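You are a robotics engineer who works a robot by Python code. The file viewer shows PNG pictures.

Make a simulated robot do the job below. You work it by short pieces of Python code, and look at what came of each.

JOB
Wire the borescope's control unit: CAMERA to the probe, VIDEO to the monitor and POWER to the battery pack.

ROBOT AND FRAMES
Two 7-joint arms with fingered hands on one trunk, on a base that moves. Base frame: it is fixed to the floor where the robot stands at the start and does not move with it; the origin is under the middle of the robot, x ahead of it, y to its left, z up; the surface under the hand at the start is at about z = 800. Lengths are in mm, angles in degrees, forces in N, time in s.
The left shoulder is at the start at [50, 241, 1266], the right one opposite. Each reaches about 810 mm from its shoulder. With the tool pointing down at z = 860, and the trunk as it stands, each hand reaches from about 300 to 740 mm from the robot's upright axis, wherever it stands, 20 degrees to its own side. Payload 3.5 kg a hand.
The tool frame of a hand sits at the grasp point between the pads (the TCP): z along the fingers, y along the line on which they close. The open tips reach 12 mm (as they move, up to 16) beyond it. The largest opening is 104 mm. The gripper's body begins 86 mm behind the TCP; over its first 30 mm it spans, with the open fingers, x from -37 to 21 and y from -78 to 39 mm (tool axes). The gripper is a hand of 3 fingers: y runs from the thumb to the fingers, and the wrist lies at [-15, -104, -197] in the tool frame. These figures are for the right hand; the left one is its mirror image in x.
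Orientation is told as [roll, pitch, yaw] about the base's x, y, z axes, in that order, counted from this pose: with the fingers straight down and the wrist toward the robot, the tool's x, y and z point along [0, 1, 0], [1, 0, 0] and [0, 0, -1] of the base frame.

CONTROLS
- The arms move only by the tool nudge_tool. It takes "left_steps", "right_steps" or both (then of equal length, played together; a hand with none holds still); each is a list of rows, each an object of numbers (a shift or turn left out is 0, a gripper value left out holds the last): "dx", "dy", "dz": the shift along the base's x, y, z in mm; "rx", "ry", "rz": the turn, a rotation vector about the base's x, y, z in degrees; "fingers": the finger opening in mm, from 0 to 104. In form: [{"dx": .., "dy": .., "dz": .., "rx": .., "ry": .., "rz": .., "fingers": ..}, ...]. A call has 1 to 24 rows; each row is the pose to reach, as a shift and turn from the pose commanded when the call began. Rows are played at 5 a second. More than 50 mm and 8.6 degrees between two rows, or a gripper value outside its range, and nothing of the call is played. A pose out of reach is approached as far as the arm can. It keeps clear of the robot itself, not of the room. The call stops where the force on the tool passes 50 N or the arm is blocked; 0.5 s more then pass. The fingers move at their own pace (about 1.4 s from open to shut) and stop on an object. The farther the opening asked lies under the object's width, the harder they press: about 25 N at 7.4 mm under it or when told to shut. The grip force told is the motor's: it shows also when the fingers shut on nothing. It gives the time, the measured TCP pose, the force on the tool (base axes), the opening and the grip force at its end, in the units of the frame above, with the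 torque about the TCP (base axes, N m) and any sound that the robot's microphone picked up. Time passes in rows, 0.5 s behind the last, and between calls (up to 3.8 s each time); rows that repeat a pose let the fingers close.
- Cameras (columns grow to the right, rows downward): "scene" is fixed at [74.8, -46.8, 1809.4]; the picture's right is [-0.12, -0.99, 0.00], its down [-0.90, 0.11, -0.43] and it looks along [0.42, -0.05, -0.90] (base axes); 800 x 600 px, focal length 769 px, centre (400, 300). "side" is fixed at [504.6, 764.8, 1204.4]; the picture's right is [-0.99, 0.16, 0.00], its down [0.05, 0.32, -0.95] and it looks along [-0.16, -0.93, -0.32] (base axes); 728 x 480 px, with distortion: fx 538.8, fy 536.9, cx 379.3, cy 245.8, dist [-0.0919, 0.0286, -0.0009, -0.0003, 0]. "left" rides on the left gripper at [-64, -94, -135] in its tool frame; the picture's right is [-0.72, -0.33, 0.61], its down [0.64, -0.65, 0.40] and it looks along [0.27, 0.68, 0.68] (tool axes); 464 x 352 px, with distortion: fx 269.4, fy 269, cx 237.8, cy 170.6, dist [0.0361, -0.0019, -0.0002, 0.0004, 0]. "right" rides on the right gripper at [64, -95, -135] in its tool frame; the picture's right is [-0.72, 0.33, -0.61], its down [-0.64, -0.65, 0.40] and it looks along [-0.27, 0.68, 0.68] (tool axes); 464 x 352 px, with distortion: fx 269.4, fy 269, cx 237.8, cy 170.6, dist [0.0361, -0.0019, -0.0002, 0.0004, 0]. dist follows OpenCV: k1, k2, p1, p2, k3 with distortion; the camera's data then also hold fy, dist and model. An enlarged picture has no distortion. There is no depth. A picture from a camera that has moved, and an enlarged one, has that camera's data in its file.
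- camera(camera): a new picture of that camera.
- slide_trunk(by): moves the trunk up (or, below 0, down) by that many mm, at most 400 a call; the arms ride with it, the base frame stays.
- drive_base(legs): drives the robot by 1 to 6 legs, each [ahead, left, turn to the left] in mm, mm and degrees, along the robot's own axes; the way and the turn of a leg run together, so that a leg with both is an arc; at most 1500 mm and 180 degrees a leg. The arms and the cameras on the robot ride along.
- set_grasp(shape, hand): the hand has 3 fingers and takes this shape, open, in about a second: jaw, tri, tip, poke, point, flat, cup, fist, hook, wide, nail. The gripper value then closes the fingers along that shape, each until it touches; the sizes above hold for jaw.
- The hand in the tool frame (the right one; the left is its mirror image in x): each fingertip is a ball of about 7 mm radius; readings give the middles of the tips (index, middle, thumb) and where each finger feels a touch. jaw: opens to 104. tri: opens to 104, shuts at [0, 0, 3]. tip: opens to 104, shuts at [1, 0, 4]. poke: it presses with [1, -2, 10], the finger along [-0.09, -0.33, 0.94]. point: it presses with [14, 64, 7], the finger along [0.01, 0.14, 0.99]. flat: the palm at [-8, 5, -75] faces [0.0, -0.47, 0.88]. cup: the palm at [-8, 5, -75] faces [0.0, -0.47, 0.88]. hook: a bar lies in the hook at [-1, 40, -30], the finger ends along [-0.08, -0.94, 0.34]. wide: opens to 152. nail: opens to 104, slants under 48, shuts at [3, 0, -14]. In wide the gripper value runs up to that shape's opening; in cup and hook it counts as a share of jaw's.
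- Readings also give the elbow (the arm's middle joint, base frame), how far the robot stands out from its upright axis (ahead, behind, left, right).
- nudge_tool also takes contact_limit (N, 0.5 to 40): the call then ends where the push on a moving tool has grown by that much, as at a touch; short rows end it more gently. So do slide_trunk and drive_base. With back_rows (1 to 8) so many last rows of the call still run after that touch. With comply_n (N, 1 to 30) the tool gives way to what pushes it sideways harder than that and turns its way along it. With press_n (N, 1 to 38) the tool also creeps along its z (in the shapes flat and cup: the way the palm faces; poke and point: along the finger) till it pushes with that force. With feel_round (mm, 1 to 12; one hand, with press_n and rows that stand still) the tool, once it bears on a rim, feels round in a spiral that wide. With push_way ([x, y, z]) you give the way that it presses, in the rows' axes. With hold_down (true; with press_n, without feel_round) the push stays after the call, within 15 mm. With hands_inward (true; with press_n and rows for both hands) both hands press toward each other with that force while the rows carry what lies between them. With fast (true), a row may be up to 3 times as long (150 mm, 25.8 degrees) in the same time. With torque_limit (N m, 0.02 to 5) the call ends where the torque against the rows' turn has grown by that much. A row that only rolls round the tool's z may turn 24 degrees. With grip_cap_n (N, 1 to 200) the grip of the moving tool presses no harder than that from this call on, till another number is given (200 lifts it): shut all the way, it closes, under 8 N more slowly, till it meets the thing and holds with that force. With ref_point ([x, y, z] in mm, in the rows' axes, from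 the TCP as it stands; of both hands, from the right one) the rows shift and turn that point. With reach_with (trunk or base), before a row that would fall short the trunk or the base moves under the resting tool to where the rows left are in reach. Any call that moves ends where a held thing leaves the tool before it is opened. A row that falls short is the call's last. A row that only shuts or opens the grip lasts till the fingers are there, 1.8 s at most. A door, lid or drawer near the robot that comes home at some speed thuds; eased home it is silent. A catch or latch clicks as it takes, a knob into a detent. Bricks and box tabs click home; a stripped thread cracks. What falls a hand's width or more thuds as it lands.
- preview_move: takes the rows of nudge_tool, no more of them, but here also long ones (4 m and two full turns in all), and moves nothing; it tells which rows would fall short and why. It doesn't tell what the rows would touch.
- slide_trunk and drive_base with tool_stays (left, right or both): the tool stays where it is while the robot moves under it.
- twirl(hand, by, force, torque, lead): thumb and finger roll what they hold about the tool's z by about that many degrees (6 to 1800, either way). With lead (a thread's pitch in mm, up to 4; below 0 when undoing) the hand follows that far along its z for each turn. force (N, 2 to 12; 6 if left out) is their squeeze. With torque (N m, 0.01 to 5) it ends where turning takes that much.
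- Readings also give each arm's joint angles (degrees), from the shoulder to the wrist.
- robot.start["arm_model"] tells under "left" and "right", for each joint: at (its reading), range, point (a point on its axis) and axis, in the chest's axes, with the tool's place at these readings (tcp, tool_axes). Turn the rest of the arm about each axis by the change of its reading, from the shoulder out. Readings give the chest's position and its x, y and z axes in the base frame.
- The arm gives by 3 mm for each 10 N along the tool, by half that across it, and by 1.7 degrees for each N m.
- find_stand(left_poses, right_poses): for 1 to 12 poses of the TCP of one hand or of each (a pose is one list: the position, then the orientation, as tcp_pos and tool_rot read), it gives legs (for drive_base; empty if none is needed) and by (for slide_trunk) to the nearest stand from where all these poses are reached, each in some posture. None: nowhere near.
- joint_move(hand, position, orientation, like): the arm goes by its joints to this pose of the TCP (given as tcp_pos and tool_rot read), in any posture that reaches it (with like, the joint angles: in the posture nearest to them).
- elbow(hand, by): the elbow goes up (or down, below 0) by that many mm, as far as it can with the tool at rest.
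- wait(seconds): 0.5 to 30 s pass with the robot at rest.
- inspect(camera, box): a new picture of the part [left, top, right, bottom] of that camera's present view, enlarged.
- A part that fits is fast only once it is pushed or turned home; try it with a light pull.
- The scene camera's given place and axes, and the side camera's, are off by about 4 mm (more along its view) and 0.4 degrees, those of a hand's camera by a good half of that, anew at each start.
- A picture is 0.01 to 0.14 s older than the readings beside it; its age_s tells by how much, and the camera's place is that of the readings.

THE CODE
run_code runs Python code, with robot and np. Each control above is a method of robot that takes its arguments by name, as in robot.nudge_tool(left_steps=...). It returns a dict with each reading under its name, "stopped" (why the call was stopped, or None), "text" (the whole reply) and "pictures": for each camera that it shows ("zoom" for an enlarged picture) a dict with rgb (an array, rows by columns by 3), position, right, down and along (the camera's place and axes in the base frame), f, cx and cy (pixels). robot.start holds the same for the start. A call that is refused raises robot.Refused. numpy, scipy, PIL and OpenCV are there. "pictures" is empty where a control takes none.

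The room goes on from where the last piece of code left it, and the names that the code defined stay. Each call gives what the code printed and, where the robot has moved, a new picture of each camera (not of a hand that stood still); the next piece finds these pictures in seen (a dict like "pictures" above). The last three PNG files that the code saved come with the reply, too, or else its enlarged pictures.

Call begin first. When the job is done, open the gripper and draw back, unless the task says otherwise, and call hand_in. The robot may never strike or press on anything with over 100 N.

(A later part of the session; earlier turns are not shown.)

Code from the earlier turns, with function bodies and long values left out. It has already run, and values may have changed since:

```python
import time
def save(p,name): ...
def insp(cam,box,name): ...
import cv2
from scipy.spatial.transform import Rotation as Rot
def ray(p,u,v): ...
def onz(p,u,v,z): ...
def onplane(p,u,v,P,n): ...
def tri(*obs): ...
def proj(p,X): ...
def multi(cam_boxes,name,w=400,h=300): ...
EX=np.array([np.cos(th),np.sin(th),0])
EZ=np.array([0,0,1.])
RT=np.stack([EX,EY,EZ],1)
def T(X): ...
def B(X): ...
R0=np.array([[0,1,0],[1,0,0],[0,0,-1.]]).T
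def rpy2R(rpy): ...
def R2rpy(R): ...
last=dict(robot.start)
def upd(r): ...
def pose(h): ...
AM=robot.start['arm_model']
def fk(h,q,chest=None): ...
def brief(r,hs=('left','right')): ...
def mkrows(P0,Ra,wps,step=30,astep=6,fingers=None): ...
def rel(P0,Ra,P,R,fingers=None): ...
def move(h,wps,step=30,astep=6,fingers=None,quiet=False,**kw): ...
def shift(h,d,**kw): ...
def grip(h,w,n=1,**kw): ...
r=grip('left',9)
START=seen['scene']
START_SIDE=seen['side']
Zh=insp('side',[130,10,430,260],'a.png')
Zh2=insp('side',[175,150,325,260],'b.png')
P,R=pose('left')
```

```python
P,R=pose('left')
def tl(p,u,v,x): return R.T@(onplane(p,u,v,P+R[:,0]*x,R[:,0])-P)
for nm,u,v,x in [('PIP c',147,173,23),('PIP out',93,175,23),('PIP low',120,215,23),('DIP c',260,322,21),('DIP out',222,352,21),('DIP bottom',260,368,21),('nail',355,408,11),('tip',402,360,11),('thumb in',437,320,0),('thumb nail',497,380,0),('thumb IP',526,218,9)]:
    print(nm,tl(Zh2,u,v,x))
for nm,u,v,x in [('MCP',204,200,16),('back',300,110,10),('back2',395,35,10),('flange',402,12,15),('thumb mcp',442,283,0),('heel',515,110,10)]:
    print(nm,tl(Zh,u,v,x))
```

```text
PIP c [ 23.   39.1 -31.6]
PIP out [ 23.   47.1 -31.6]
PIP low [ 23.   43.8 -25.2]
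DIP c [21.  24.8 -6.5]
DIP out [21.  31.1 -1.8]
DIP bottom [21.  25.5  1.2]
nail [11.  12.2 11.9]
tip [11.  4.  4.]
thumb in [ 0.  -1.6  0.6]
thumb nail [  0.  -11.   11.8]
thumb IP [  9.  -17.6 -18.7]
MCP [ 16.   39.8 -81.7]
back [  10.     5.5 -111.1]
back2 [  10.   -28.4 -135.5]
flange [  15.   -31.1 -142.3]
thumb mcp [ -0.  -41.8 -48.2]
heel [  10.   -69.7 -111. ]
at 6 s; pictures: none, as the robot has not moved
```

```python
from scipy.optimize import least_squares
BOX={ # table axes: xmin,xmax,ymin,ymax,zmin,zmax
 'table':(215,800,-520,500,760,799),'rail':(765,790,-520,500,799,835),'wall':(810,900,-2000,2000,0,2500),
 'cu':(489,629,-312,-62,799,889),'mon':(261,401,-306,-136,799,889),'screen':(319,340,-342,-100,912,1073),'post':(338,352,-245,-195,889,945),
 'probe':(383,523,100,210,799,889),'phandle':(436,470,139,173,889,965),'rod':(449,457,152,160,960,1252),
 'bat':(445,585,255,405,799,889),'bhandle':(505,525,280,380,889,930)}
def boxd(b,X):
    lo=np.array(b[0::2]);hi=np.array(b[1::2]); d=np.maximum(lo-X,X-hi)
    return np.linalg.norm(np.maximum(d,0),axis=-1)+np.minimum(d.max(-1),0)
# right hand spheres (x,y,z,r), fingers nearly shut
HS=np.array([[6,10.5,3.5,7],[-11,10.5,3,7],[0,-9.5,2,7],[8,25,-6.5,8.5],[-13,25,-6.5,8.5],[10,39,-32,9],[-15,39,-32,9],[12,35,-57,9],[-17,35,-57,9],[13,31,-82,11],[-18,31,-82,11],
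 [0,-17.6,-18.7,9],[0,-31,-48,11],[0,-30,-75,15],[0,0,-95,24],[-5,-35,-110,30],[-15,-55,-131,42],[64,-95,-135,22],[40,-85,-140,14],[70,-108,-148,18]],float)
def spheres(h,P,R,pts=None):
    hs=HS.copy()
    if h=='left': hs[:,0]*=-1
    C=[P+hs[:,:3]@R.T];rad=[hs[:,3]];nm=['tip']*3+['fing']*11+['hand']*3+['cam']*3
    w=P+R@np.array([15 if h=='left' else -15,-104,-197.]); f=P+R@np.array([15 if h=='left' else -15,-71,-153.])
    C.append(np.array([w,f]));rad.append([58,45]);nm+=['wrist','flange']
    if pts is not None:
        for a,b,r,n in[(1,3,58,'upper'),(3,5,48,'fore')]:
            s=np.linspace(0,1,9)[:,None]; C.append(pts[a]+(pts[b]-pts[a])*s); rad.append([r]*9); nm+=[n]*9
        C.append(pts[3:4]);rad.append([68]);nm+=['elbow']
    return np.vstack(C),np.concatenate(rad),nm
def clear(h,P,R,pts=None,skip=(),n=3):
    C,rad,nm=spheres(h,P,R,pts); Ct=C@RT; out={}
    for k,b in BOX.items():
        d=boxd(b,Ct)-rad
        for i in range(len(nm)):
            if nm[i] in skip: continue
            key=(nm[i],k); out[key]=min(out.get(key,1e9),d[i])
    o=sorted(out.items(),key=lambda kv:kv[1])[:n]
    return [(k[0]+'/'+k[1],int(round(v))) for k,v in o]
def nowclear(h,**kw):
    P,R,pts,_=fk(h,last[h+'_joint angles']); return clear(h,P,R,pts,**kw)
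def chest_at(xT,yT,head,dz=0):
    Rz=Rot.from_euler('z',head,degrees=True).as_matrix()
    C0=np.array([[0.9965,0,-0.0833],[0,1,0],[0.0833,0,0.9965]]).T
    return B([xT,yT,0])+Rz@np.array([29,0,1267.5+dz]),Rz@C0
def ik(h,P,R,chest=None,q0=None,wq=0.05):
    rg=np.array(AM[h]['range']); q0=np.array(last[h+'_joint angles'] if q0 is None else q0,float)
    def f(q):
        p,r,_,_=fk(h,q,chest); return np.concatenate([p-P,3*Rot.from_matrix(r@R.T).as_rotvec(degrees=True),wq*(q-q0)])
    s=least_squares(f,np.clip(q0,rg[:,0]+3,rg[:,1]-3),bounds=(rg[:,0]+2,rg[:,1]-2),max_nfev=60)
    return s.x,np.linalg.norm(s.fun[:6])
def graspR(h,a,n,phi,psi):
    # plug axis a, face normal n (thumb->fingers); index finger at the plug's front
    a=np.array(a,float);n=np.array(n,float)
    x=-a if h=='left' else a
    z=np.cross(x,n); R=np.stack([x,n,z],1)
    R=R@Rot.from_euler('y',phi if h=='left' else -phi,degrees=True).as_matrix()
    return R@Rot.from_euler('x',psi,degrees=True).as_matrix()
def dirv(yaw): return np.array([np.cos(np.radians(yaw)),np.sin(np.radians(yaw)),0])
Rp=graspR('left',dirv(-6),dirv(84),10,13); Ri=graspR('left',EX,-EZ,10,13)
print(Rp.T@dirv(-6),Rp.T@dirv(84)*100,Ri.T@EX*100,R2rpy(Rp),R2rpy(Ri))
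Pp=np.array([613,-131,811.]); Pi=B([472,-109,845]); Pi2=B([367,156,845])
for st in [(0,0,0),(0,-100,-16.6),(0,-200,-16.6),(0,-300,-16.6),(0,-200,0),(0,-300,10)]:
  for dz in (0,-100):
    ch=chest_at(*st,dz); print(st,dz)
    for P,R in[(Pp,Rp),(Pi,Ri),(Pi2,Ri)]:
        q,e=ik('left',P,R,ch,q0=[50,30,-30,80,20,-70,0]); p,r,pts,_=fk('left',q,ch); print('   ',np.round(q).astype(int),round(e,1),clear('left',p,r,pts,skip=('tip','fing')))
```

```text
[-1.  -0.  -0.2] [  0.   97.4 -22.5] [-98.5  -3.9 -16.9] [10.3 12.8 86.3] [-180.    77.  -116.6]
(0, 0, 0) 0
    [ 69 -21 -89  23  56 -67 133] 116.9 [('fore/rod', 2), ('hand/probe', 8), ('hand/phandle', 20)]
    [ 52 -21 -63  14 110 -59  69] 40.6 [('wrist/phandle', -26), ('fore/phandle', -17), ('wrist/probe', -11)]
    [  35    0    0   41   58 -105   61] 0.1 [('cam/bat', -4), ('wrist/bat', -1), ('hand/table', 1)]
(0, 0, 0) -100
    [ 79 -21 -89  26  64 -78 132] 99.1 [('fore/rod', -2), ('hand/probe', 7), ('hand/phandle', 37)]
    [ 60 -21 -59  18 108 -70  77] 8.7 [('wrist/probe', -39), ('fore/probe', -29), ('fore/phandle', -28)]
    [  29    4   -6   71   72 -113   86] 0.1 [('cam/bat', -4), ('wrist/bat', -1), ('hand/table', 1)]
(0, -100, -16.6) 0
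    [ 67  -9 -34  11  10 -79 118] 54.5 [('hand/probe', 45), ('fore/rod', 53), ('elbow/rod', 79)]
    [ 42  -5   4  29  58 -87  65] 0.1 [('wrist/probe', -45), ('fore/probe', -34), ('fore/phandle', -18)]
    [  22   21   15   51   70 -113   59] 0.1 [('cam/bat', -4), ('wrist/bat', -1), ('hand/table', 1)]
(0, -100, -16.6) -100
    [ 77 -10 -34  11  12 -92 115] 35.4 [('fore/rod', 55), ('hand/probe', 60), ('elbow/rod', 69)]
    [  33   -6    2   66   60 -100   89] 0.1 [('wrist/probe', -45), ('fore/probe', -35), ('wrist/phandle', -17)]
    [  14   31    7   77   94 -111   83] 0.1 [('cam/bat', -4), ('wrist/bat', -1), ('hand/table', 1)]
(0, -200, -16.6) 0
    [ 67  -1 -24  11   1 -78 109] 45.8 [('hand/probe', 53), ('elbow/screen', 76), ('hand/cu', 79)]
    [ 43   5   7  25  60 -95  59] 0.1 [('wrist/probe', -45), ('fore/probe', -34), ('wrist/phandle', -17)]
    [  42   33   10   11   61 -111   35] 9.6 [('cam/bat', 6), ('hand/table', 8), ('wrist/bat', 11)]
(0, -200, -16.6) -100
    [ 76  -2 -23  12   1 -92 105] 26.4 [('elbow/screen', 55), ('upper/screen', 65), ('hand/probe', 69)]
    [  33    5    6   64   67 -107   86] 0.1 [('wrist/probe', -45), ('fore/probe', -35), ('wrist/phandle', -17)]
    [  24   46   -6   54  104 -113   66] 0.1 [('cam/bat', -4), ('wrist/bat', -1), ('hand/table', 1)]
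(0, -300, -16.6) 0
    [ 67   7 -18  11  -3 -74 101] 46.8 [('elbow/screen', 34), ('upper/screen', 44), ('fore/screen', 48)]
    [ 50  16   8  12  59 -98  49] 9.5 [('wrist/probe', -35), ('fore/probe', -25), ('wrist/phandle', -20)]
    [  41   44  -10   11   81 -107   34] 49.4 [('hand/probe', 8), ('hand/table', 35), ('cam/bat', 46)]
(0, -300, -16.6) -100
    [ 76   7 -22  12   1 -88  97] 27.2 [('elbow/screen', 4), ('upper/screen', 14), ('fore/screen', 24)]
    [  37   16    9   54   71 -113   77] 0.1 [('wrist/probe', -45), ('fore/probe', -35), ('wrist/phandle', -17)]
    [  56   53  -82   16  145 -113   37] 18.3 [('hand/probe', 8), ('hand/table', 11), ('cam/bat', 11)]
(0, -200, 0) 0
    [ 68 -14 -47  11  16 -68 112] 89.2 [('hand/probe', 22), ('hand/phandle', 74), ('flange/phandle', 80)]
    [ 54  -7  -7  12  61 -84  58] 31.4 [('wrist/phandle', -18), ('wrist/probe', -16), ('fore/phandle', -9)]
    [  53   19   -1   11   57 -105   42] 35.4 [('hand/probe', 13), ('hand/table', 25), ('cam/bat', 32)]
(0, -200, 0) -100
    [ 77 -16 -41  11  14 -81 108] 69.6 [('hand/probe', 30), ('elbow/screen', 68), ('fore/screen', 74)]
    [ 59  -9   2  17  54 -98  66] 0.5 [('wrist/probe', -45), ('fore/probe', -34), ('wrist/phandle', -17)]
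    [  61   25  -46   15  104 -113   49] 3.3 [('cam/bat', -1), ('hand/table', 2), ('wrist/bat', 3)]
(0, -300, 10) 0
    [ 68 -15 -54  11  18 -59 106] 118.0 [('hand/probe', 29), ('fore/screen', 35), ('hand/phandle', 64)]
    [ 57  -7 -15  11  64 -84  58] 63.9 [('wrist/phandle', 5), ('wrist/probe', 13), ('fore/phandle', 14)]
    [ 60  18  -8  11  57 -98  43] 90.6 [('hand/probe', 34), ('hand/table', 56), ('flange/probe', 74)]
(0, -300, 10) -100
    [ 77 -17 -43  11  12 -71 101] 97.2 [('hand/probe', 21), ('fore/screen', 26), ('elbow/screen', 45)]
    [ 65  -8  -8  11  60 -96  63] 35.2 [('wrist/probe', -19), ('wrist/phandle', -15), ('fore/probe', -9)]
    [  67   20  -17   12   67 -110   48] 64.6 [('hand/probe', 23), ('hand/table', 34), ('flange/probe', 59)]
at 6 s; pictures: none, as the robot has not moved
```

```python
def graspR(h,a,n,phi,psi):
    a=np.array(a,float);n=np.array(n,float)
    x=-a if h=='left' else a
    z=np.cross(x,n); R=np.stack([x,n,z],1)
    R=R@Rot.from_euler('y',-phi if h=='left' else phi,degrees=True).as_matrix()
    return R@Rot.from_euler('x',-psi,degrees=True).as_matrix()
Rp=graspR('left',dirv(-6),dirv(84),10,13); Ri=graspR('left',EX,-EZ,10,13)
print(Rp.T@dirv(84)*100,Ri.T@EX*100,R2rpy(Rp),R2rpy(Ri))
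for st in [(0,0,0),(0,-100,-16.6),(0,-200,-16.6),(0,-300,-16.6),(40,-200,-16.6)]:
  for dz in (0,-100):
    ch=chest_at(*st,dz); print(st,dz)
    for P,R in[(Pp,Rp),(Pi,Ri),(Pi2,Ri)]:
        q,e=ik('left',P,R,ch,q0=[50,30,-30,80,20,-70,0]); p,r,pts,_=fk('left',q,ch); print('   ',np.round(q).astype(int),round(e,1),clear('left',p,r,pts,skip=('tip','fing')))
print('right hand')
Rp=graspR('right',dirv(-6),dirv(-96),10,13); Ri=graspR('right',EX,-EZ,10,13)
Rn=graspR('right',dirv(174),dirv(84),0,0)
for st in [(0,0,0),(0,100,-16.6),(0,200,-16.6),(0,300,-16.6)]:
  for dz in (0,-100):
    ch=chest_at(*st,dz); print(st,dz)
    for P,R in[(Pp,Rp),(Pi2,Ri),(np.array([610,-171,810.]),Rn)]:
        q,e=ik('right',P,R,ch,q0=[50,30,-30,80,20,-70,0]); p,r,pts,_=fk('right',q,ch); print('   ',np.round(q).astype(int),round(e,1),clear('right',p,r,pts,skip=('tip','fing')))
```

```text
[ 0.  97.4 22.5] [-98.5  -3.9  16.9] [-10.3 -12.8  86.3] [-0.  77.  83.4]
(0, 0, 0) 0
    [ 63 -21 -90  32  26 -75 147] 130.6 [('hand/probe', 13), ('hand/phandle', 31), ('flange/phandle', 41)]
    [ 40 -21 -41  44  45 -61 115] 0.2 [('wrist/phandle', 31), ('hand/cu', 31), ('fore/phandle', 38)]
    [  14  -11    7   91   28 -105   85] 0.1 [('hand/probe', 25), ('hand/table', 43), ('cam/bat', 64)]
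(0, 0, 0) -100
    [ 74 -21 -90  39  34 -87 146] 112.5 [('hand/probe', 1), ('fore/rod', 45), ('hand/phandle', 47)]
    [ 38 -21 -37  66  37 -80 127] 0.2 [('wrist/phandle', 31), ('hand/cu', 31), ('fore/phandle', 34)]
    [  18    0   -5  106   45 -113  109] 0.1 [('hand/probe', 25), ('hand/table', 43), ('cam/bat', 64)]
(0, -100, -16.6) 0
    [ 62 -16 -43  11 -13 -81 138] 58.1 [('hand/cu', 39), ('flange/cu', 41), ('hand/probe', 45)]
    [ 19 -19   7  82  20 -90  98] 0.1 [('wrist/phandle', 31), ('hand/cu', 31), ('fore/phandle', 41)]
    [   8    2   33   97   40 -113   79] 0.1 [('hand/probe', 25), ('hand/table', 43), ('cam/bat', 64)]
(0, -100, -16.6) -100
    [ 71 -19 -38  12 -16 -94 132] 34.4 [('hand/cu', 19), ('flange/cu', 21), ('wrist/cu', 42)]
    [  23  -21    4   97   19 -106  108] 0.1 [('wrist/phandle', 31), ('hand/cu', 31), ('fore/phandle', 41)]
    [   4   19   22  112   65 -113  107] 0.2 [('hand/probe', 25), ('hand/table', 43), ('cam/bat', 64)]
(0, -200, -16.6) 0
    [ 62  -9 -35  12 -20 -79 132] 40.4 [('hand/cu', 23), ('fore/screen', 26), ('flange/cu', 27)]
    [ 20  -9  14  84  28 -97  92] 0.1 [('wrist/phandle', 31), ('hand/cu', 31), ('fore/phandle', 41)]
    [  12   17   37   81   47 -113   72] 0.1 [('hand/probe', 25), ('hand/table', 43), ('cam/bat', 64)]
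(0, -200, -16.6) -100
    [ 72  -9 -45  12  -8 -92 127] 15.6 [('elbow/screen', 3), ('hand/cu', 6), ('flange/cu', 11)]
    [  24  -10   12  100   29 -113  104] 0.1 [('wrist/phandle', 31), ('hand/cu', 31), ('elbow/table', 36)]
    [   5   31   28   97   72 -113   95] 0.1 [('hand/probe', 25), ('hand/table', 43), ('cam/bat', 64)]
(0, -300, -16.6) 0
    [ 62   0 -32  12 -21 -74 127] 32.0 [('elbow/screen', -13), ('fore/screen', -8), ('upper/screen', -3)]
    [  22    2   20   80   36 -102   87] 0.1 [('wrist/phandle', 31), ('hand/cu', 31), ('fore/phandle', 41)]
    [  19   34   33   54   53 -108   60] 0.1 [('hand/probe', 25), ('hand/table', 43), ('cam/bat', 64)]
(0, -300, -16.6) -100
    [ 71   0 -44  13  -8 -88 121] 6.2 [('elbow/screen', -46), ('upper/screen', -36), ('fore/screen', -26)]
    [  24    7   15   96   46 -113  104] 0.1 [('wrist/phandle', 31), ('hand/cu', 31), ('elbow/table', 35)]
    [  11   43   28   73   74 -113   80] 0.1 [('hand/probe', 25), ('hand/table', 43), ('cam/bat', 64)]
(40, -200, -16.6) 0
    [ 61  -9 -45  12 -11 -85 135] 18.5 [('hand/cu', 10), ('flange/cu', 16), ('elbow/screen', 18)]
    [  13  -13   17   94   25 -101   90] 0.1 [('wrist/phandle', 31), ('hand/cu', 31), ('fore/phandle', 41)]
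    [   3   17   38   88   53 -113   74] 0.1 [('hand/probe', 25), ('hand/table', 43), ('cam/bat', 64)]
(40, -200, -16.6) -100
    [  61   -5  -37   34  -19 -107  123] 0.3 [('hand/cu', -1), ('flange/cu', 6), ('wrist/cu', 28)]
    [  16   -7    8  110   35 -113  109] 0.1 [('elbow/table', 19), ('upper/table', 29), ('wrist/phandle', 31)]
    [  -3   31   33  104   76 -113   96] 0.2 [('hand/probe', 25), ('hand/table', 43), ('cam/bat', 64)]
right hand
(0, 0, 0) 0
    [ 61 -18 -44  11 -15 -82 137] 49.9 [('wrist/phandle', -7), ('wrist/rod', -4), ('fore/rod', 3)]
    [ -5 -21  -9 104  13 -77 118] 0.2 [('hand/probe', 24), ('wrist/screen', 34), ('fore/screen', 36)]
    [  64    4  -12   12   52  -66 -100] 25.5 [('elbow/screen', 7), ('upper/screen', 17), ('hand/cu', 21)]
(0, 0, 0) -100
    [ 71 -20 -46  12 -10 -95 131] 25.8 [('fore/phandle', -4), ('fore/rod', -3), ('upper/screen', -2)]
    [ -1 -21 -16 120   9 -94 129] 0.2 [('hand/probe', 24), ('wrist/screen', 35), ('fore/screen', 36)]
    [ 72   5 -12  14  50 -80 -92] 3.4 [('upper/screen', -32), ('elbow/screen', -10), ('fore/screen', 10)]
(0, 100, -16.6) 0
    [ 63 -21 -80  14  14 -75 134] 54.9 [('wrist/phandle', -15), ('wrist/rod', -15), ('fore/rod', -6)]
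    [ -2 -21  -7 102  17 -88 104] 0.1 [('hand/probe', 24), ('wrist/screen', 35), ('hand/table', 43)]
    [  65   -3  -24   12   58  -63 -106] 57.2 [('elbow/screen', 0), ('fore/screen', 8), ('upper/screen', 10)]
(0, 100, -16.6) -100
    [ 73 -21 -85  19  25 -89 130] 30.9 [('fore/phandle', -11), ('fore/rod', -10), ('wrist/phandle', -6)]
    [   2  -21  -13  117   17 -104  116] 0.1 [('hand/probe', 24), ('wrist/screen', 35), ('hand/table', 43)]
    [  75   -3  -18   11   53  -76 -100] 35.7 [('elbow/screen', -53), ('upper/screen', -43), ('fore/screen', -33)]
(0, 200, -16.6) 0
    [ 60 -16 -50  12 -15 -74 127] 27.9 [('fore/rod', -31), ('fore/phandle', -3), ('wrist/phandle', -3)]
    [   0  -21   11  108   21 -100   90] 0.1 [('hand/probe', 24), ('wrist/screen', 35), ('hand/table', 43)]
    [  66    6  -23   12   60  -68 -113] 56.2 [('elbow/screen', 12), ('fore/screen', 22), ('upper/screen', 22)]
(0, 200, -16.6) -100
    [ 69 -17 -48  15 -13 -89 119] 2.1 [('fore/rod', -36), ('fore/phandle', -10), ('hand/probe', 18)]
    [   4  -13    1  123   29 -113  111] 0.2 [('hand/probe', 24), ('wrist/screen', 35), ('hand/table', 43)]
    [  75    6  -18   12   55  -81 -107] 35.3 [('elbow/screen', -28), ('upper/screen', -18), ('fore/screen', -8)]
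(0, 300, -16.6) 0
    [ 61  -7 -50  12 -14 -72 122] 9.4 [('fore/rod', -52), ('fore/phandle', 2), ('hand/probe', 14)]
    [   5  -14   26  106   28 -110   82] 0.1 [('hand/probe', 24), ('wrist/screen', 35), ('hand/table', 43)]
    [  66   14  -22   12   61  -71 -120] 64.8 [('cam/cu', 44), ('hand/cu', 44), ('elbow/screen', 53)]
(0, 300, -16.6) -100
    [ 55   0 -36  47 -24 -96 106] 0.2 [('fore/rod', -40), ('fore/phandle', -32), ('hand/probe', 20)]
    [   4    5   11  122   50 -113  114] 0.2 [('hand/probe', 24), ('wrist/screen', 35), ('hand/table', 43)]
    [  75   15  -19   12   57  -84 -115] 44.6 [('elbow/screen', 25), ('hand/cu', 31), ('upper/screen', 35)]
at 6 s; pictures: none, as the robot has not moved
```

```python
P,R=pose('left')
R1=rpy2R([0,0,-70]); P1=np.array([230,560,1000.])
r=robot.preview_move(left_steps=[rel(P,R,np.array([400,500,1080.]),rpy2R([0,0,-30])),rel(P,R,P1,R1)]); print(r['text'])
r=move('left',[(np.array([400,500,1080.]),rpy2R([0,0,-30])),(P1,R1)])
print(nowclear('left'),nowclear('right'))
```

```text
every row is in reach
left fingertips at the last pose, as now bent (base frame): [[228.0, 550.0, 995.0], [244.0, 554.0, 996.0], [226.0, 570.0, 997.0]]
t=9 stopped=None
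 left T=[ 60.7 600.6 999.1] rpy=[  0.   -0.3 -70.2] F(T)=[ 0.3 -0.7 -0.2] M=[np.float64(0.0), np.float64(0.02), np.float64(-0.01)] w=7.9 g=0.1 q=[  53  110  -80   88  146  -70 -112]
[('fing/table', 250), ('tip/table', 254), ('hand/table', 324)] [('elbow/screen', -7), ('upper/screen', 3), ('fore/screen', 13)]
at 9 s; pictures: scene, left, side
```

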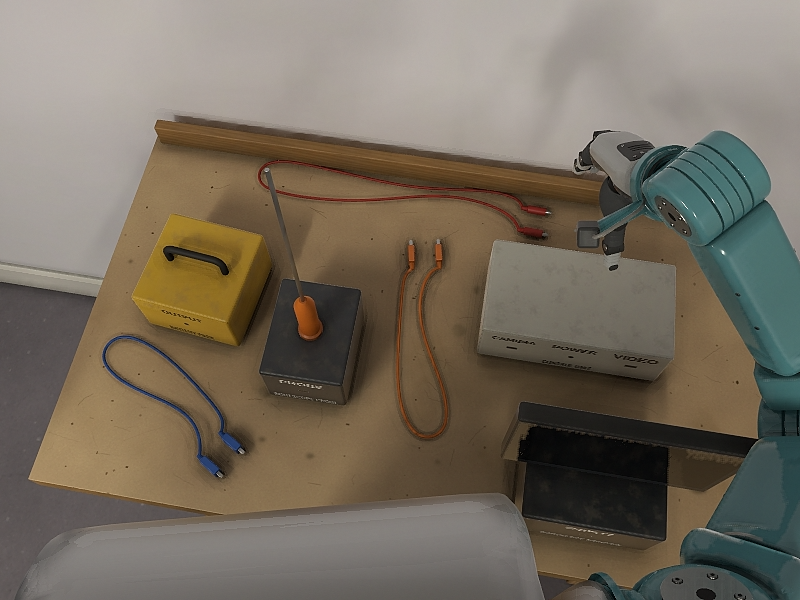

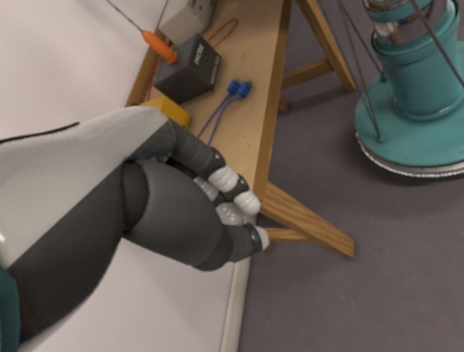

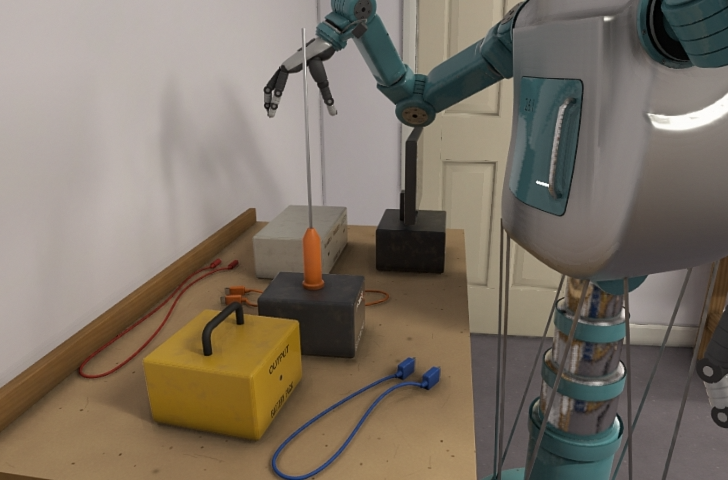

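```python
p=seen['left']
print('feet',T(onz(p,353,255,0)),T(onz(p,354,240,0)),T(onz(p,352,92,0)),T(onz(p,358,86,0)))
print('base',T(onz(p,357,130,60)),T(onz(p,420,172,60)))
print('table corner',T(onz(START,29,479,799)),T(onz(START,157,140,799)),T(onz(START_SIDE,464,230,799)),T(onz(START_SIDE,256,222,799)))
print('wall', T(onz(START,50,283,0)),T(onz(START,95,293,0)))
print('belly',onplane(START_SIDE,503,220,[0,0,0],[0,1,0]),onplane(START_SIDE,585,278,[0,100,0],[0,1,0]),onplane(START_SIDE,500,230,[0,0,0],[0,1,0]))
print('screen right end',T(onz(START_SIDE,418,128,1072)),T(onz(START,715,490,914)))
r=upd(robot.elbow(hand='right',by=90)); brief(r,('right',)); print(r['right_elbow'],nowclear('right'))
```

```text
feet [309.5 446.2   0. ] [305.2 387.7   0. ] [ 315.  -364.2    0. ] [ 286.3 -390.9    0. ]
base [272.8 -88.2  60. ] [ 60.1 148.   60. ]
table corner [219.3 491.  799. ] [770.8 487.2 799. ] [ 213.4 -456.4  799. ] [ 768.  -461.3  799. ]
wall [ 823.  1031.6    0. ] [814.5 905.3   0. ]
belly [180.8   0.  972.2] [ 87.1 100.  907.5] [184.6   0.  956. ]
screen right end [ 329.  -309.1 1072. ] [ 321.9 -352.   914. ]
t=10 stopped=None
 right T=[ 544.4 -158.6 1118. ] rpy=[0.  0.  0.1] F(T)=[ 0.5 -1.   0.3] M=[np.float64(-0.02), np.float64(-0.03), np.float64(0.0)] w=103.7 g=0.0 q=[ 66  66 -46 121  61 -86  46]
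[185.0, -505.2, 1214.9] [('elbow/screen', 100), ('upper/screen', 105), ('fore/screen', 118)]
at 11 s; pictures: scene, side
```

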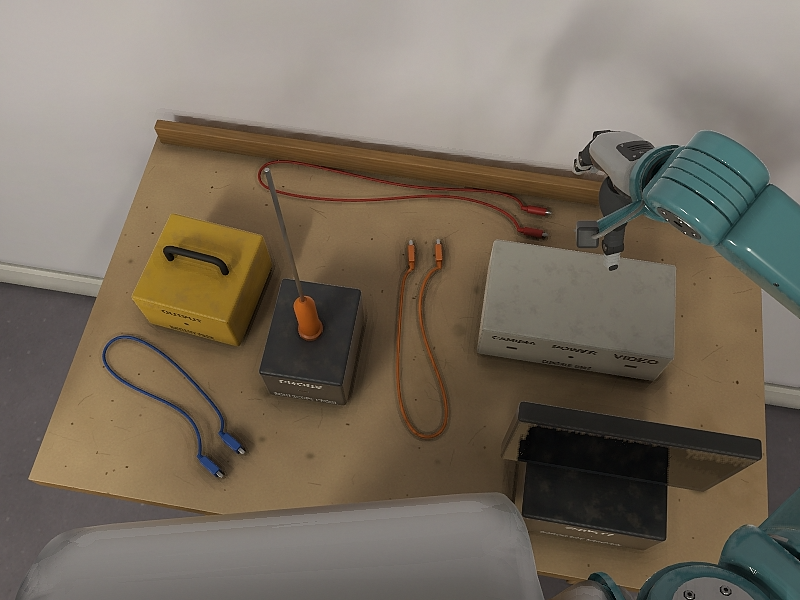

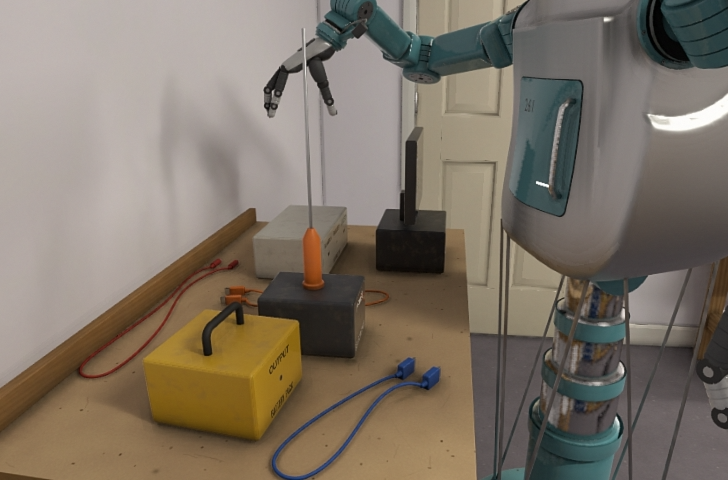

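```python
BOX['table']=(215,795,-462,492,760,799); BOX['rail']=(765,795,-462,492,799,835); BOX['screen']=(319,340,-353,-100,912,1073)
P,R=pose('right')
r=move('right',[(np.array([430,-420,1200.]),R),(np.array([250,-580,1180.]),rpy2R([0,0,10]))]); print(nowclear('right'))
P,R=pose('left')
r=move('left',[(np.array([300,580,1150.]),rpy2R([0,0,-10]))]); print(nowclear('left'))
r=upd(robot.slide_trunk(by=-50)); print(r['text'])
print(robot.find_stand(left_poses=[[613,-131,811]+list(R2rpy(graspR('left',dirv(-6),dirv(84),10,13)))])['text'])
```

```text
t=14 stopped=None
 right T=[ 404.  -485.3 1178.8] rpy=[ 0.2 -0.3  9.6] F(T)=[-0.1 -0.3 -0.9] M=[np.float64(-0.01), np.float64(0.0), np.float64(0.0)] w=103.7 g=0.0 q=[ 82 126 -65 105 119 -69 -30]
[('tip/screen', 167), ('fing/screen', 172), ('upper/screen', 222)]
t=16 stopped=None
 left T=[ 121.4  645.9 1150.4] rpy=[ -0.3  -0.3 -10.2] F(T)=[ 1.4 -0.  -0.5] M=[np.float64(0.02), np.float64(0.01), np.float64(0.01)] w=7.9 g=0.0 q=[ 47 127 -58 101 140 -47 -43]
[('tip/table', 381), ('fing/table', 386), ('upper/rod', 421)]
t: 17.7
left_tcp_pos: [301.0, 580.7, 1100.5]
left_tool_rot: [-0.3, 0.3, -10.2]
left_wrist_force: [0.2, -0.2, -0.5]
left_moment: [-0.01, 0.01, 0.02]
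left_width: 7.9
left_gripper_force: 0.1
left_shape: jaw
left_fingertips: [[-5.7, 12.0, 4.2], [11.8, 11.8, 4.5], [-0.6, -12.0, 2.4]]
left_joint angles: [69.9, 122.5, -63.6, 102.1, 123.5, -58.1, -32.6]
left_elbow: [-54.1, 508.1, 1288.9]
right_tcp_pos: [248.9, -580.5, 1130.4]
right_tool_rot: [0.1, -0.2, 10.0]
right_wrist_force: [-0.2, 0.2, -0.1]
right_moment: [-0.01, 0.0, -0.02]
right_width: 103.7
right_gripper_force: 0.0
right_shape: jaw
right_fingertips: [[5.9, 58.3, 2.3], [-10.1, 59.5, 4.0], [0.9, -59.5, 1.4]]
right_joint angles: [83.0, 128.4, -64.8, 105.0, 121.2, -69.2, -31.9]
right_elbow: [-97.6, -488.9, 1265.8]
trunk travel left (down, up): [-312.0, 442.0]
robot x, y, heading: [1.2, -0.4, -0.2]
stands out: [354.0, 240.0, 667.0, 664.0]
chest position: [41.8, -0.4, 1217.1]
chest axes: [[0.993, 0.0, -0.1183], [0.0, 1.0, 0.0001], [0.1183, -0.0001, 0.993]]
legs: [[0.0, -150.0, 0.0], [0.0, 0.0, -30.0]]
by: -100.0
at 18 s; pictures: scene, right, left, side
```

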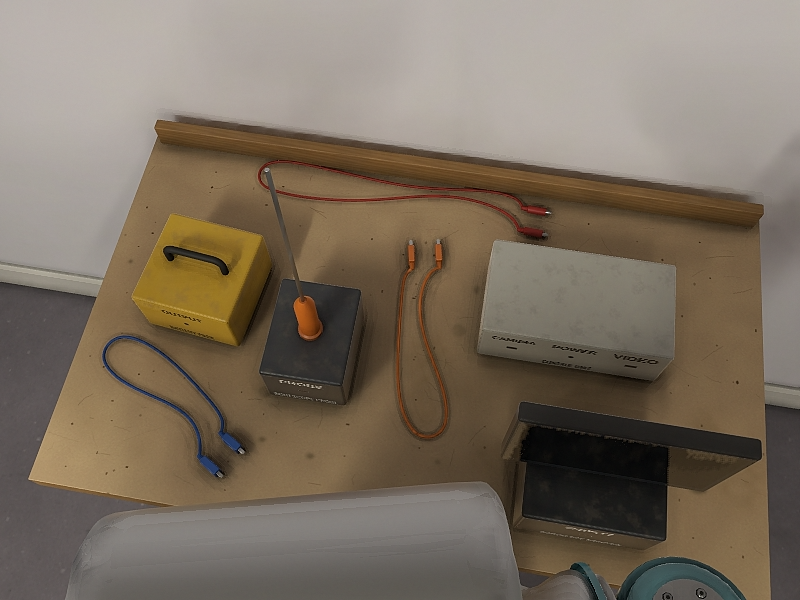

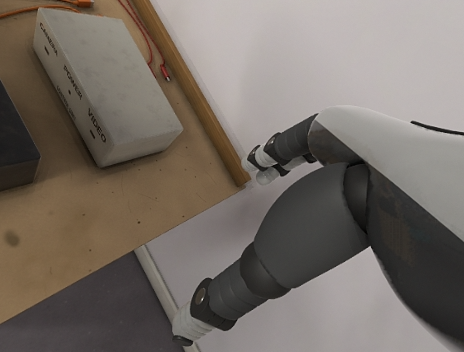

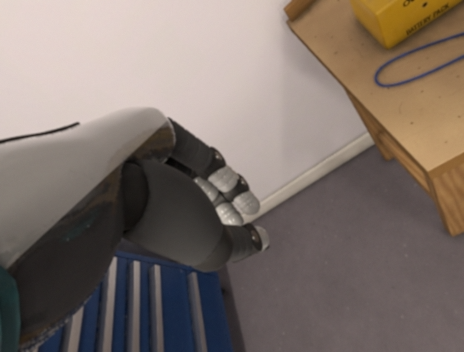

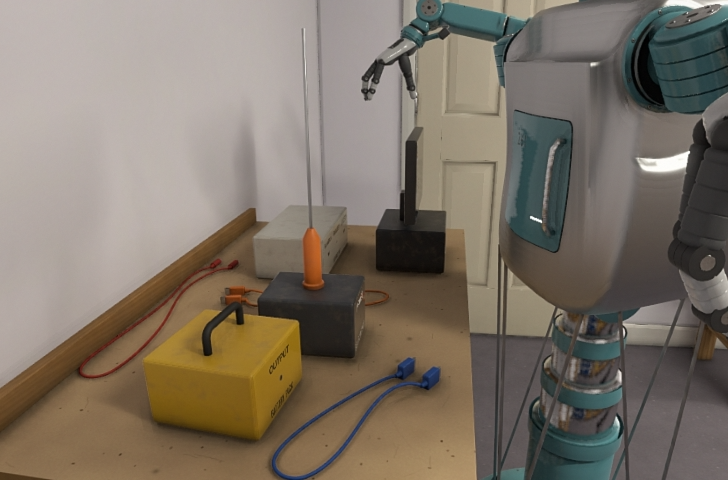

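```python
def rod(a,t):
    c,s=np.cos(t),np.sin(t); K=np.array([[0,-a[2],a[1]],[a[2],0,-a[0]],[-a[1],a[0],0]])
    return np.eye(3)+s*K+(1-c)*K@K
AMN={h:(np.array(AM[h]['point']),np.array([np.array(a)/np.linalg.norm(a) for a in AM[h]['axis']]),np.array(AM[h]['at']),np.array(AM[h]['tcp']),Rot.from_matrix(np.array(AM[h]['tool_axes']).T).as_matrix(),np.array(AM[h]['range'])) for h in AM}
def fk(h,q,chest=None):
    pp,aa,at,tcp,ta,rg=AMN[h]; Rm=np.eye(3); t=np.zeros(3); pts=np.zeros((7,3));axs=np.zeros((7,3)); dq=np.radians(np.array(q)-at)
    for i in range(7):
        pts[i]=Rm@pp[i]+t; axs[i]=Rm@aa[i]; Ri=rod(aa[i],dq[i]); t=t+Rm@(pp[i]-Ri@pp[i]); Rm=Rm@Ri
    if chest is None: chest=(np.array(last['chest position']),np.array(last['chest axes']).T)
    c,C=chest
    return C@(Rm@tcp+t)+c, C@Rm@ta, pts@C.T+c, axs@C.T
def ik(h,P,R,chest=None,q0=None,it=60):
    rg=AMN[h][5]; q=np.array(last[h+'_joint angles'] if q0 is None else q0,float)
    for k in range(it):
        p,r,pts,ax=fk(h,q,chest); e=np.concatenate([P-p,200*cv2.Rodrigues(R@r.T)[0].ravel()])
        n=np.linalg.norm(e)
        if n<0.5: break
        J=np.vstack([np.cross(ax,p-pts).T,200*ax.T]); w=np.ones(7)
        for _ in range(3):
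            Jw=J*w; d=w*(Jw.T@np.linalg.solve(Jw@Jw.T+np.eye(6)*(100+n),e)); d=np.degrees(d); d*=min(1,20/max(1e-9,np.abs(d).max()))
            bad=((q+d<rg[:,0]+2)|(q+d>rg[:,1]-2))&(w>0)
            if not bad.any(): break
            w[bad]=0
        q=np.clip(q+d,rg[:,0]+2,rg[:,1]-2)
    return q,n
def chest_at(xT,yT,head,dz=0):
    Rz=Rot.from_euler('z',head,degrees=True).as_matrix()
    return B([xT,yT,0])+Rz@np.array([29-0.23*dz,0,1267.5+dz]),Rz@Rot.from_euler('y',4.77-0.04*dz,degrees=True).as_matrix()
TS=np.array([[x,y,z,r] for x,y,z,r in [(100,y,z,80) for y in(-100,-50,0,50,100) for z in(30,-60,-150,-230)]+[(90,y,-285,80) for y in(-60,0,60)]+[(0,y,z,80) for y in(-120,120) for z in(0,-120,-230)]],float)
def torso_clear(chest=None):
    if chest is None: chest=(np.array(last['chest position']),np.array(last['chest axes']).T)
    Ct=(chest[0]+TS[:,:3]@chest[1].T)@RT
    return min((float((boxd(b,Ct)-TS[:,3]).min()),k) for k,b in BOX.items())
def self_clear(h,P,R,pts,chest):
    C,rad,nm=spheres(h,P,R,pts); m=np.array([n!='upper' for n in nm]); Tc=chest[0]+TS[:,:3]@chest[1].T
    return float((np.linalg.norm(C[m][:,None]-Tc[None],axis=2)-rad[m][:,None]-TS[None,:,3]).min())
SEEDS=[[50,30,-30,80,20,-70,0],[60,70,-60,90,70,-70,40],[30,0,0,80,20,-80,60],[70,40,-80,60,80,-70,90],[30,60,0,90,90,-70,-30],[40,20,-40,80,60,-70,-90]]
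def best(h,P,R,ch,seeds=SEEDS):
    out=[];rg=AMN[h][5]
    for s in seeds:
        q,e=ik(h,P,R,ch,s,40)
        if e>1: continue
        p,r,pts,_=fk(h,q,ch); c=clear(h,p,r,pts,skip=('tip','fing','hand','cam','wrist','flange'),n=1)[0]
        m=np.minimum(q-rg[:,0],rg[:,1]-q); m[3]-=15; sc=self_clear(h,p,r,pts,ch)
        out.append((min(c[1],3*m.min(),sc+20),np.round(q).astype(int),c,round(sc)))
    return max(out,key=lambda o:o[0]) if out else (-999,None,None,None)
def search(h,poses,xs,ys,hs,dzs,top=6):
    res=[]
    for x in xs:
      for y in ys:
        for hd in hs:
          for dz in dzs:
            ch=chest_at(x,y,hd-16.6,dz); tc=torso_clear(ch)
            if tc[0]<20: continue
            bs=[]
            for P,R in poses:
                b=best(h,P,R,ch); bs.append(b)
                if b[0]<0: break
            res.append((min([b[0] for b in bs]+[tc[0]+15]),(x,y,hd,dz),(round(tc[0]),tc[1]),bs))
    res.sort(key=lambda r:-r[0])
    for r in res[:top]: print(round(r[0]),r[1],r[2],[(b[1],b[2],b[3]) for b in r[3]])
    return res
print(torso_clear())
t0=time.time()
RpL=graspR('left',dirv(-6),dirv(84),10,13); RiL=graspR('left',EX,-EZ,10,13); RiR=graspR('right',EX,-EZ,10,13)
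res=search('left',[(Pp,RpL)],[0,-30],[-300,-200,-100,0],[-20,-35,-50,-65],[0,-50,-100]); print(time.time()-t0)
res=search('left',[(Pi,RiL)],[-150,-70,0],[-300,-200,-100],[20,0,-20,-40],[0,-60]); print(time.time()-t0)
```

```text
(82.40924228182078, 'table')
38 (0, -300, -20, 0) (94, 'mon') [(array([ 65,  36, -97,  42,  49, -88, 147]), ('fore/cu', 38), 187)]
38 (0, -300, -20, -50) (70, 'mon') [(array([ 71,  46, -96,  62,  48, -97, 151]), ('fore/cu', 38), 218)]
38 (0, -200, -20, 0) (94, 'mon') [(array([ 57,  20, -64,  33,  20, -98, 142]), ('fore/cu', 38), 132)]
38 (-30, -300, -35, 0) (119, 'mon') [(array([ 44,  56, -65,  53,  38, -91, 146]), ('fore/cu', 38), 232)]
38 (-30, -200, -20, -50) (95, 'mon') [(array([ 73,  26, -96,  40,  51, -98, 147]), ('fore/cu', 38), 166)]
38 (-30, -200, -35, 0) (119, 'mon') [(array([  48,   44,  -63,   50,   33, -100,  149]), ('fore/cu', 38), 200)]
9.168835878372192
41 (-150, -300, 0, -60) (212, 'table') [(array([ 57,   8,  12,  36,  36, -90,  85]), ('fore/phandle', 41), 118)]
41 (-150, -300, -20, 0) (228, 'mon') [(array([ 33,  22,  30,  52,  42, -92,  83]), ('fore/phandle', 41), 132)]
41 (-150, -300, -20, -60) (198, 'table') [(array([ 40,  64, -48,  70, 115, -57, 101]), ('fore/phandle', 41), 256)]
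41 (-150, -300, -40, 0) (218, 'mon') [(array([  7,  27,  56,  67,  53, -97,  84]), ('fore/phandle', 41), 142)]
41 (-150, -300, -40, -60) (191, 'mon') [(array([-26,  52,  35,  80, 100, -70, 101]), ('fore/phandle', 41), 226)]
41 (-150, -200, 0, -60) (212, 'table') [(array([ 53,  -3,  10,  45,  31, -88,  94]), ('fore/phandle', 41), 74)]
13.877167463302612
at 18 s; pictures: none, as the robot has not moved
```

```python
print(T(onz(START_SIDE,708,358,0)),T(onz(START_SIDE,480,335,0)),T(onz(START_SIDE,660,345,0)))
p=seen['left']; print('cabinet',T(onz(p,222,340,0)),T(onz(p,225,275,0)))
res=search('left',[(Pp,RpL),(Pi,RiL)],[-50,-25,0],[-330,-280,-230],[-15,-25,-35],[0,-50],top=12)
```

```text
[ -919.5 -1286.8     0. ] [   75.5 -1401.5     0. ] [ -745.5 -1388.5     0. ]
cabinet [ 326.2 1580.3    0. ] [ 613.7 1476.9    0. ]
38 (-50, -280, -35, 0) (136, 'mon') [(array([ 60,  51, -95,  42,  55, -84, 148]), ('fore/cu', 38), 224), (array([-29,  41,  26,  94,  89, -63, 104]), ('fore/phandle', 41), 188)]
38 (-50, -230, -35, 0) (136, 'mon') [(array([ 50,  44, -63,  41,  32, -94, 143]), ('fore/cu', 38), 200), (array([   1,    6,   50,   98,   48, -101,   94]), ('fore/phandle', 41), 44)]
38 (-25, -330, -35, 0) (115, 'screen') [(array([ 42,  59, -66,  54,  40, -88, 146]), ('fore/cu', 38), 242), (array([-35,  38,  34,  92,  92, -67,  96]), ('fore/phandle', 41), 186)]
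38 (-25, -280, -25, -50) (87, 'mon') [(array([ 71,  49, -95,  59,  50, -96, 150]), ('fore/cu', 38), 223), (array([ 25,  90, -65, 105, 138, -23,  91]), ('fore/phandle', 41), 277)]
38 (-25, -280, -35, 0) (114, 'mon') [(array([ 44,  55, -65,  55,  37, -94, 148]), ('fore/cu', 38), 229), (array([-33,  38,  29,  99,  87, -63, 104]), ('fore/phandle', 41), 179)]
38 (-25, -230, -25, 0) (115, 'mon') [(array([ 65,  31, -96,  34,  52, -89, 147]), ('fore/cu', 38), 171), (array([   6,    2,   40,   99,   42, -101,   94]), ('fore/phandle', 41), 32)]
38 (-25, -230, -35, 0) (114, 'mon') [(array([ 46,  49, -63,  55,  35, -99, 149]), ('fore/cu', 38), 214), (array([-29,  37,  22, 103,  80, -61, 113]), ('fore/phandle', 41), 170)]
38 (0, -330, -25, -50) (66, 'mon') [(array([ 68,  58, -95,  68,  49, -94, 152]), ('fore/cu', 38), 244), (array([-30,  45,  29, 105,  91, -69, 107]), ('fore/phandle', 41), 204)]
38 (0, -330, -35, 0) (90, 'screen') [(array([ 39,  64, -68,  64,  42, -89, 152]), ('fore/cu', 38), 252), (array([-39,  34,  37,  97,  91, -67,  95]), ('fore/phandle', 41), 177)]
38 (0, -280, -15, -50) (74, 'mon') [(array([ 73,  35, -97,  53,  48, -97, 148]), ('fore/cu', 38), 188), (array([ -4,  47,   1, 105,  81, -68, 119]), ('fore/phandle', 39), 198)]
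38 (0, -280, -25, 0) (93, 'mon') [(array([ 49,  42, -64,  52,  27, -97, 144]), ('fore/cu', 38), 193), (array([-22,  42,  14, 100,  82, -63, 109]), ('fore/phandle', 41), 183)]
38 (0, -280, -25, -50) (66, 'mon') [(array([ 70,  53, -95,  69,  50, -99, 155]), ('fore/cu', 38), 233), (array([-26,  45,  22, 110,  84, -66, 116]), ('fore/phandle', 41), 197)]
at 18 s; pictures: none, as the robot has not moved
```

```python
def basepose():
    x,y,hd=last['robot x, y, heading']; return np.array([x,y,0.]),hd
def sim_drive(legs,hands=('left','right')):
    p,hd=basepose(); c=np.array(last['chest position']);C=np.array(last['chest axes']).T
    Rz=lambda a:Rot.from_euler('z',a,degrees=True).as_matrix()
    cl=Rz(-hd)@(c-p); Cl=Rz(-hd)@C; worst={}
    for a,l,t in legs:
        for s in range(12):
            p=p+Rz(hd+t/24)@np.array([a,l,0])/12; hd+=t/12
            ch=(p+Rz(hd)@cl,Rz(hd)@Cl)
            for h in hands:
                P,R,pts,_=fk(h,last[h+'_joint angles'],ch); w=clear(h,P,R,pts,n=1)[0]
                if w[1]<worst.get(h,('',1e9))[1]: worst[h]=w
            w=torso_clear(ch)
            if w[0]<worst.get('torso',('',1e9))[1]: worst['torso']=(w[1],round(w[0]))
    return worst
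def legs_to(xT,yT,hT,turn_first=False):
    p,hd=basepose(); t=hT-16.6-hd; d=B([xT,yT,0])-p
    d=Rot.from_euler('z',-(hd+t if turn_first else hd),degrees=True).as_matrix()@d
    L=[[float(d[0]),float(d[1]),0.],[0.,0.,float(t)]]
    L=L[::-1] if turn_first else L
    return [l for l in L if np.abs(l).max()>0.8]
def drive(legs,minc=40,**kw):
    w=sim_drive(legs); print('legs',np.array(legs),w)
    if min(v[1] for v in w.values())<minc: print('NOT DRIVEN'); return
    r=upd(robot.drive_base(legs=legs,**kw)); p,hd=basepose(); print('base',T(p),hd+16.6,r['stopped']); return r
r=upd(robot.slide_trunk(by=50))
r=move('left',[(np.array([370,260,1170.]),rpy2R([0,0,0]))]); print(nowclear('left'))
r=drive(legs_to(-25,-270,-30))
if r: brief(r); print(nowclear('left'),nowclear('right'),torso_clear())
```

```text
t=22 stopped=None
 left T=[ 277.7  355.8 1170.5] rpy=[ 0.3 -0.2 -0.3] F(T)=[-0.5 -0.3 -1.1] M=[np.float64(-0.03), np.float64(-0.02), np.float64(-0.01)] w=7.9 g=0.1 q=[  68   64  -32  143   73 -107   63]
[('fing/rod', 224), ('hand/rod', 235), ('tip/rod', 242)]
legs [[-101.5 -251.6    0. ]
 [   0.     0.   -46.4]] {'left': ('elbow/rod', 29), 'right': ('tip/screen', 185), 'torso': ('mon', 104)}
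NOT DRIVEN
at 22 s; pictures: scene, right, left, side
```

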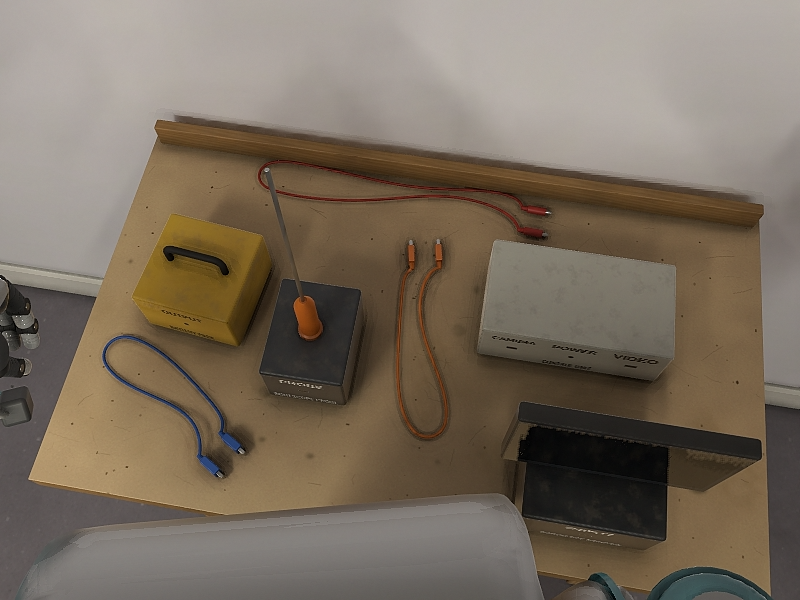

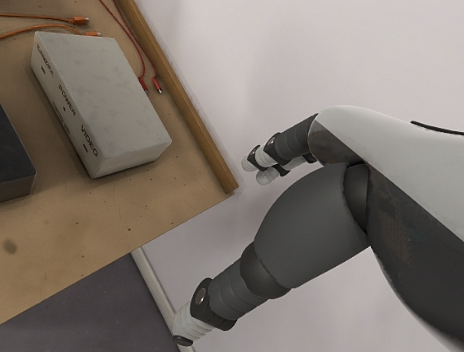

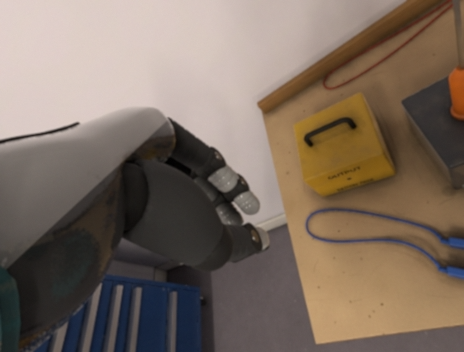

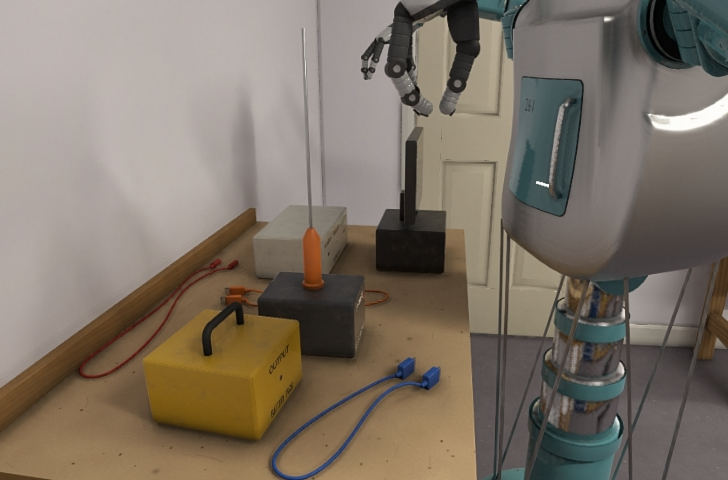

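```python
r=drive(legs_to(-25,-275,-10))
if r: brief(r); print(nowclear('left'),nowclear('right'),torso_clear(), T(r['left_elbow']))
print(seen['scene']['position'])
```

```text
legs [[-102.9 -256.4    0. ]
 [   0.     0.   -26.4]] {'left': ('tip/screen', 97), 'right': ('tip/screen', 185), 'torso': ('mon', 104)}
base [ -25.5 -274.     0. ] -9.5 None
t=25 stopped=None
 left T=[ 379.8  -77.2 1169.6] rpy=[  0.1   0.2 -26.1] F(T)=[-0.6 -0.1 -0.2] M=[np.float64(-0.02), np.float64(-0.04), np.float64(-0.01)] w=7.9 g=0.1 q=[  68   64  -32  143   73 -107   63]
 right T=[ 126.  -886.1 1180. ] rpy=[  0.1  -0.2 -16. ] F(T)=[ 0.1 -0.1  0. ] M=[np.float64(-0.01), np.float64(0.01), np.float64(-0.02)] w=103.7 g=0.0 q=[ 80 126 -64 104 120 -69 -30]
[('tip/screen', 96), ('fing/screen', 111), ('elbow/rod', 137)] [('upper/screen', 363), ('upper/mon', 456), ('upper/table', 465)] (121.98958078514306, 'mon') [ 250.1  192.4 1221. ]
[  74.8  -46.8 1809.4]
at 25 s; pictures: scene, right, left, side
```

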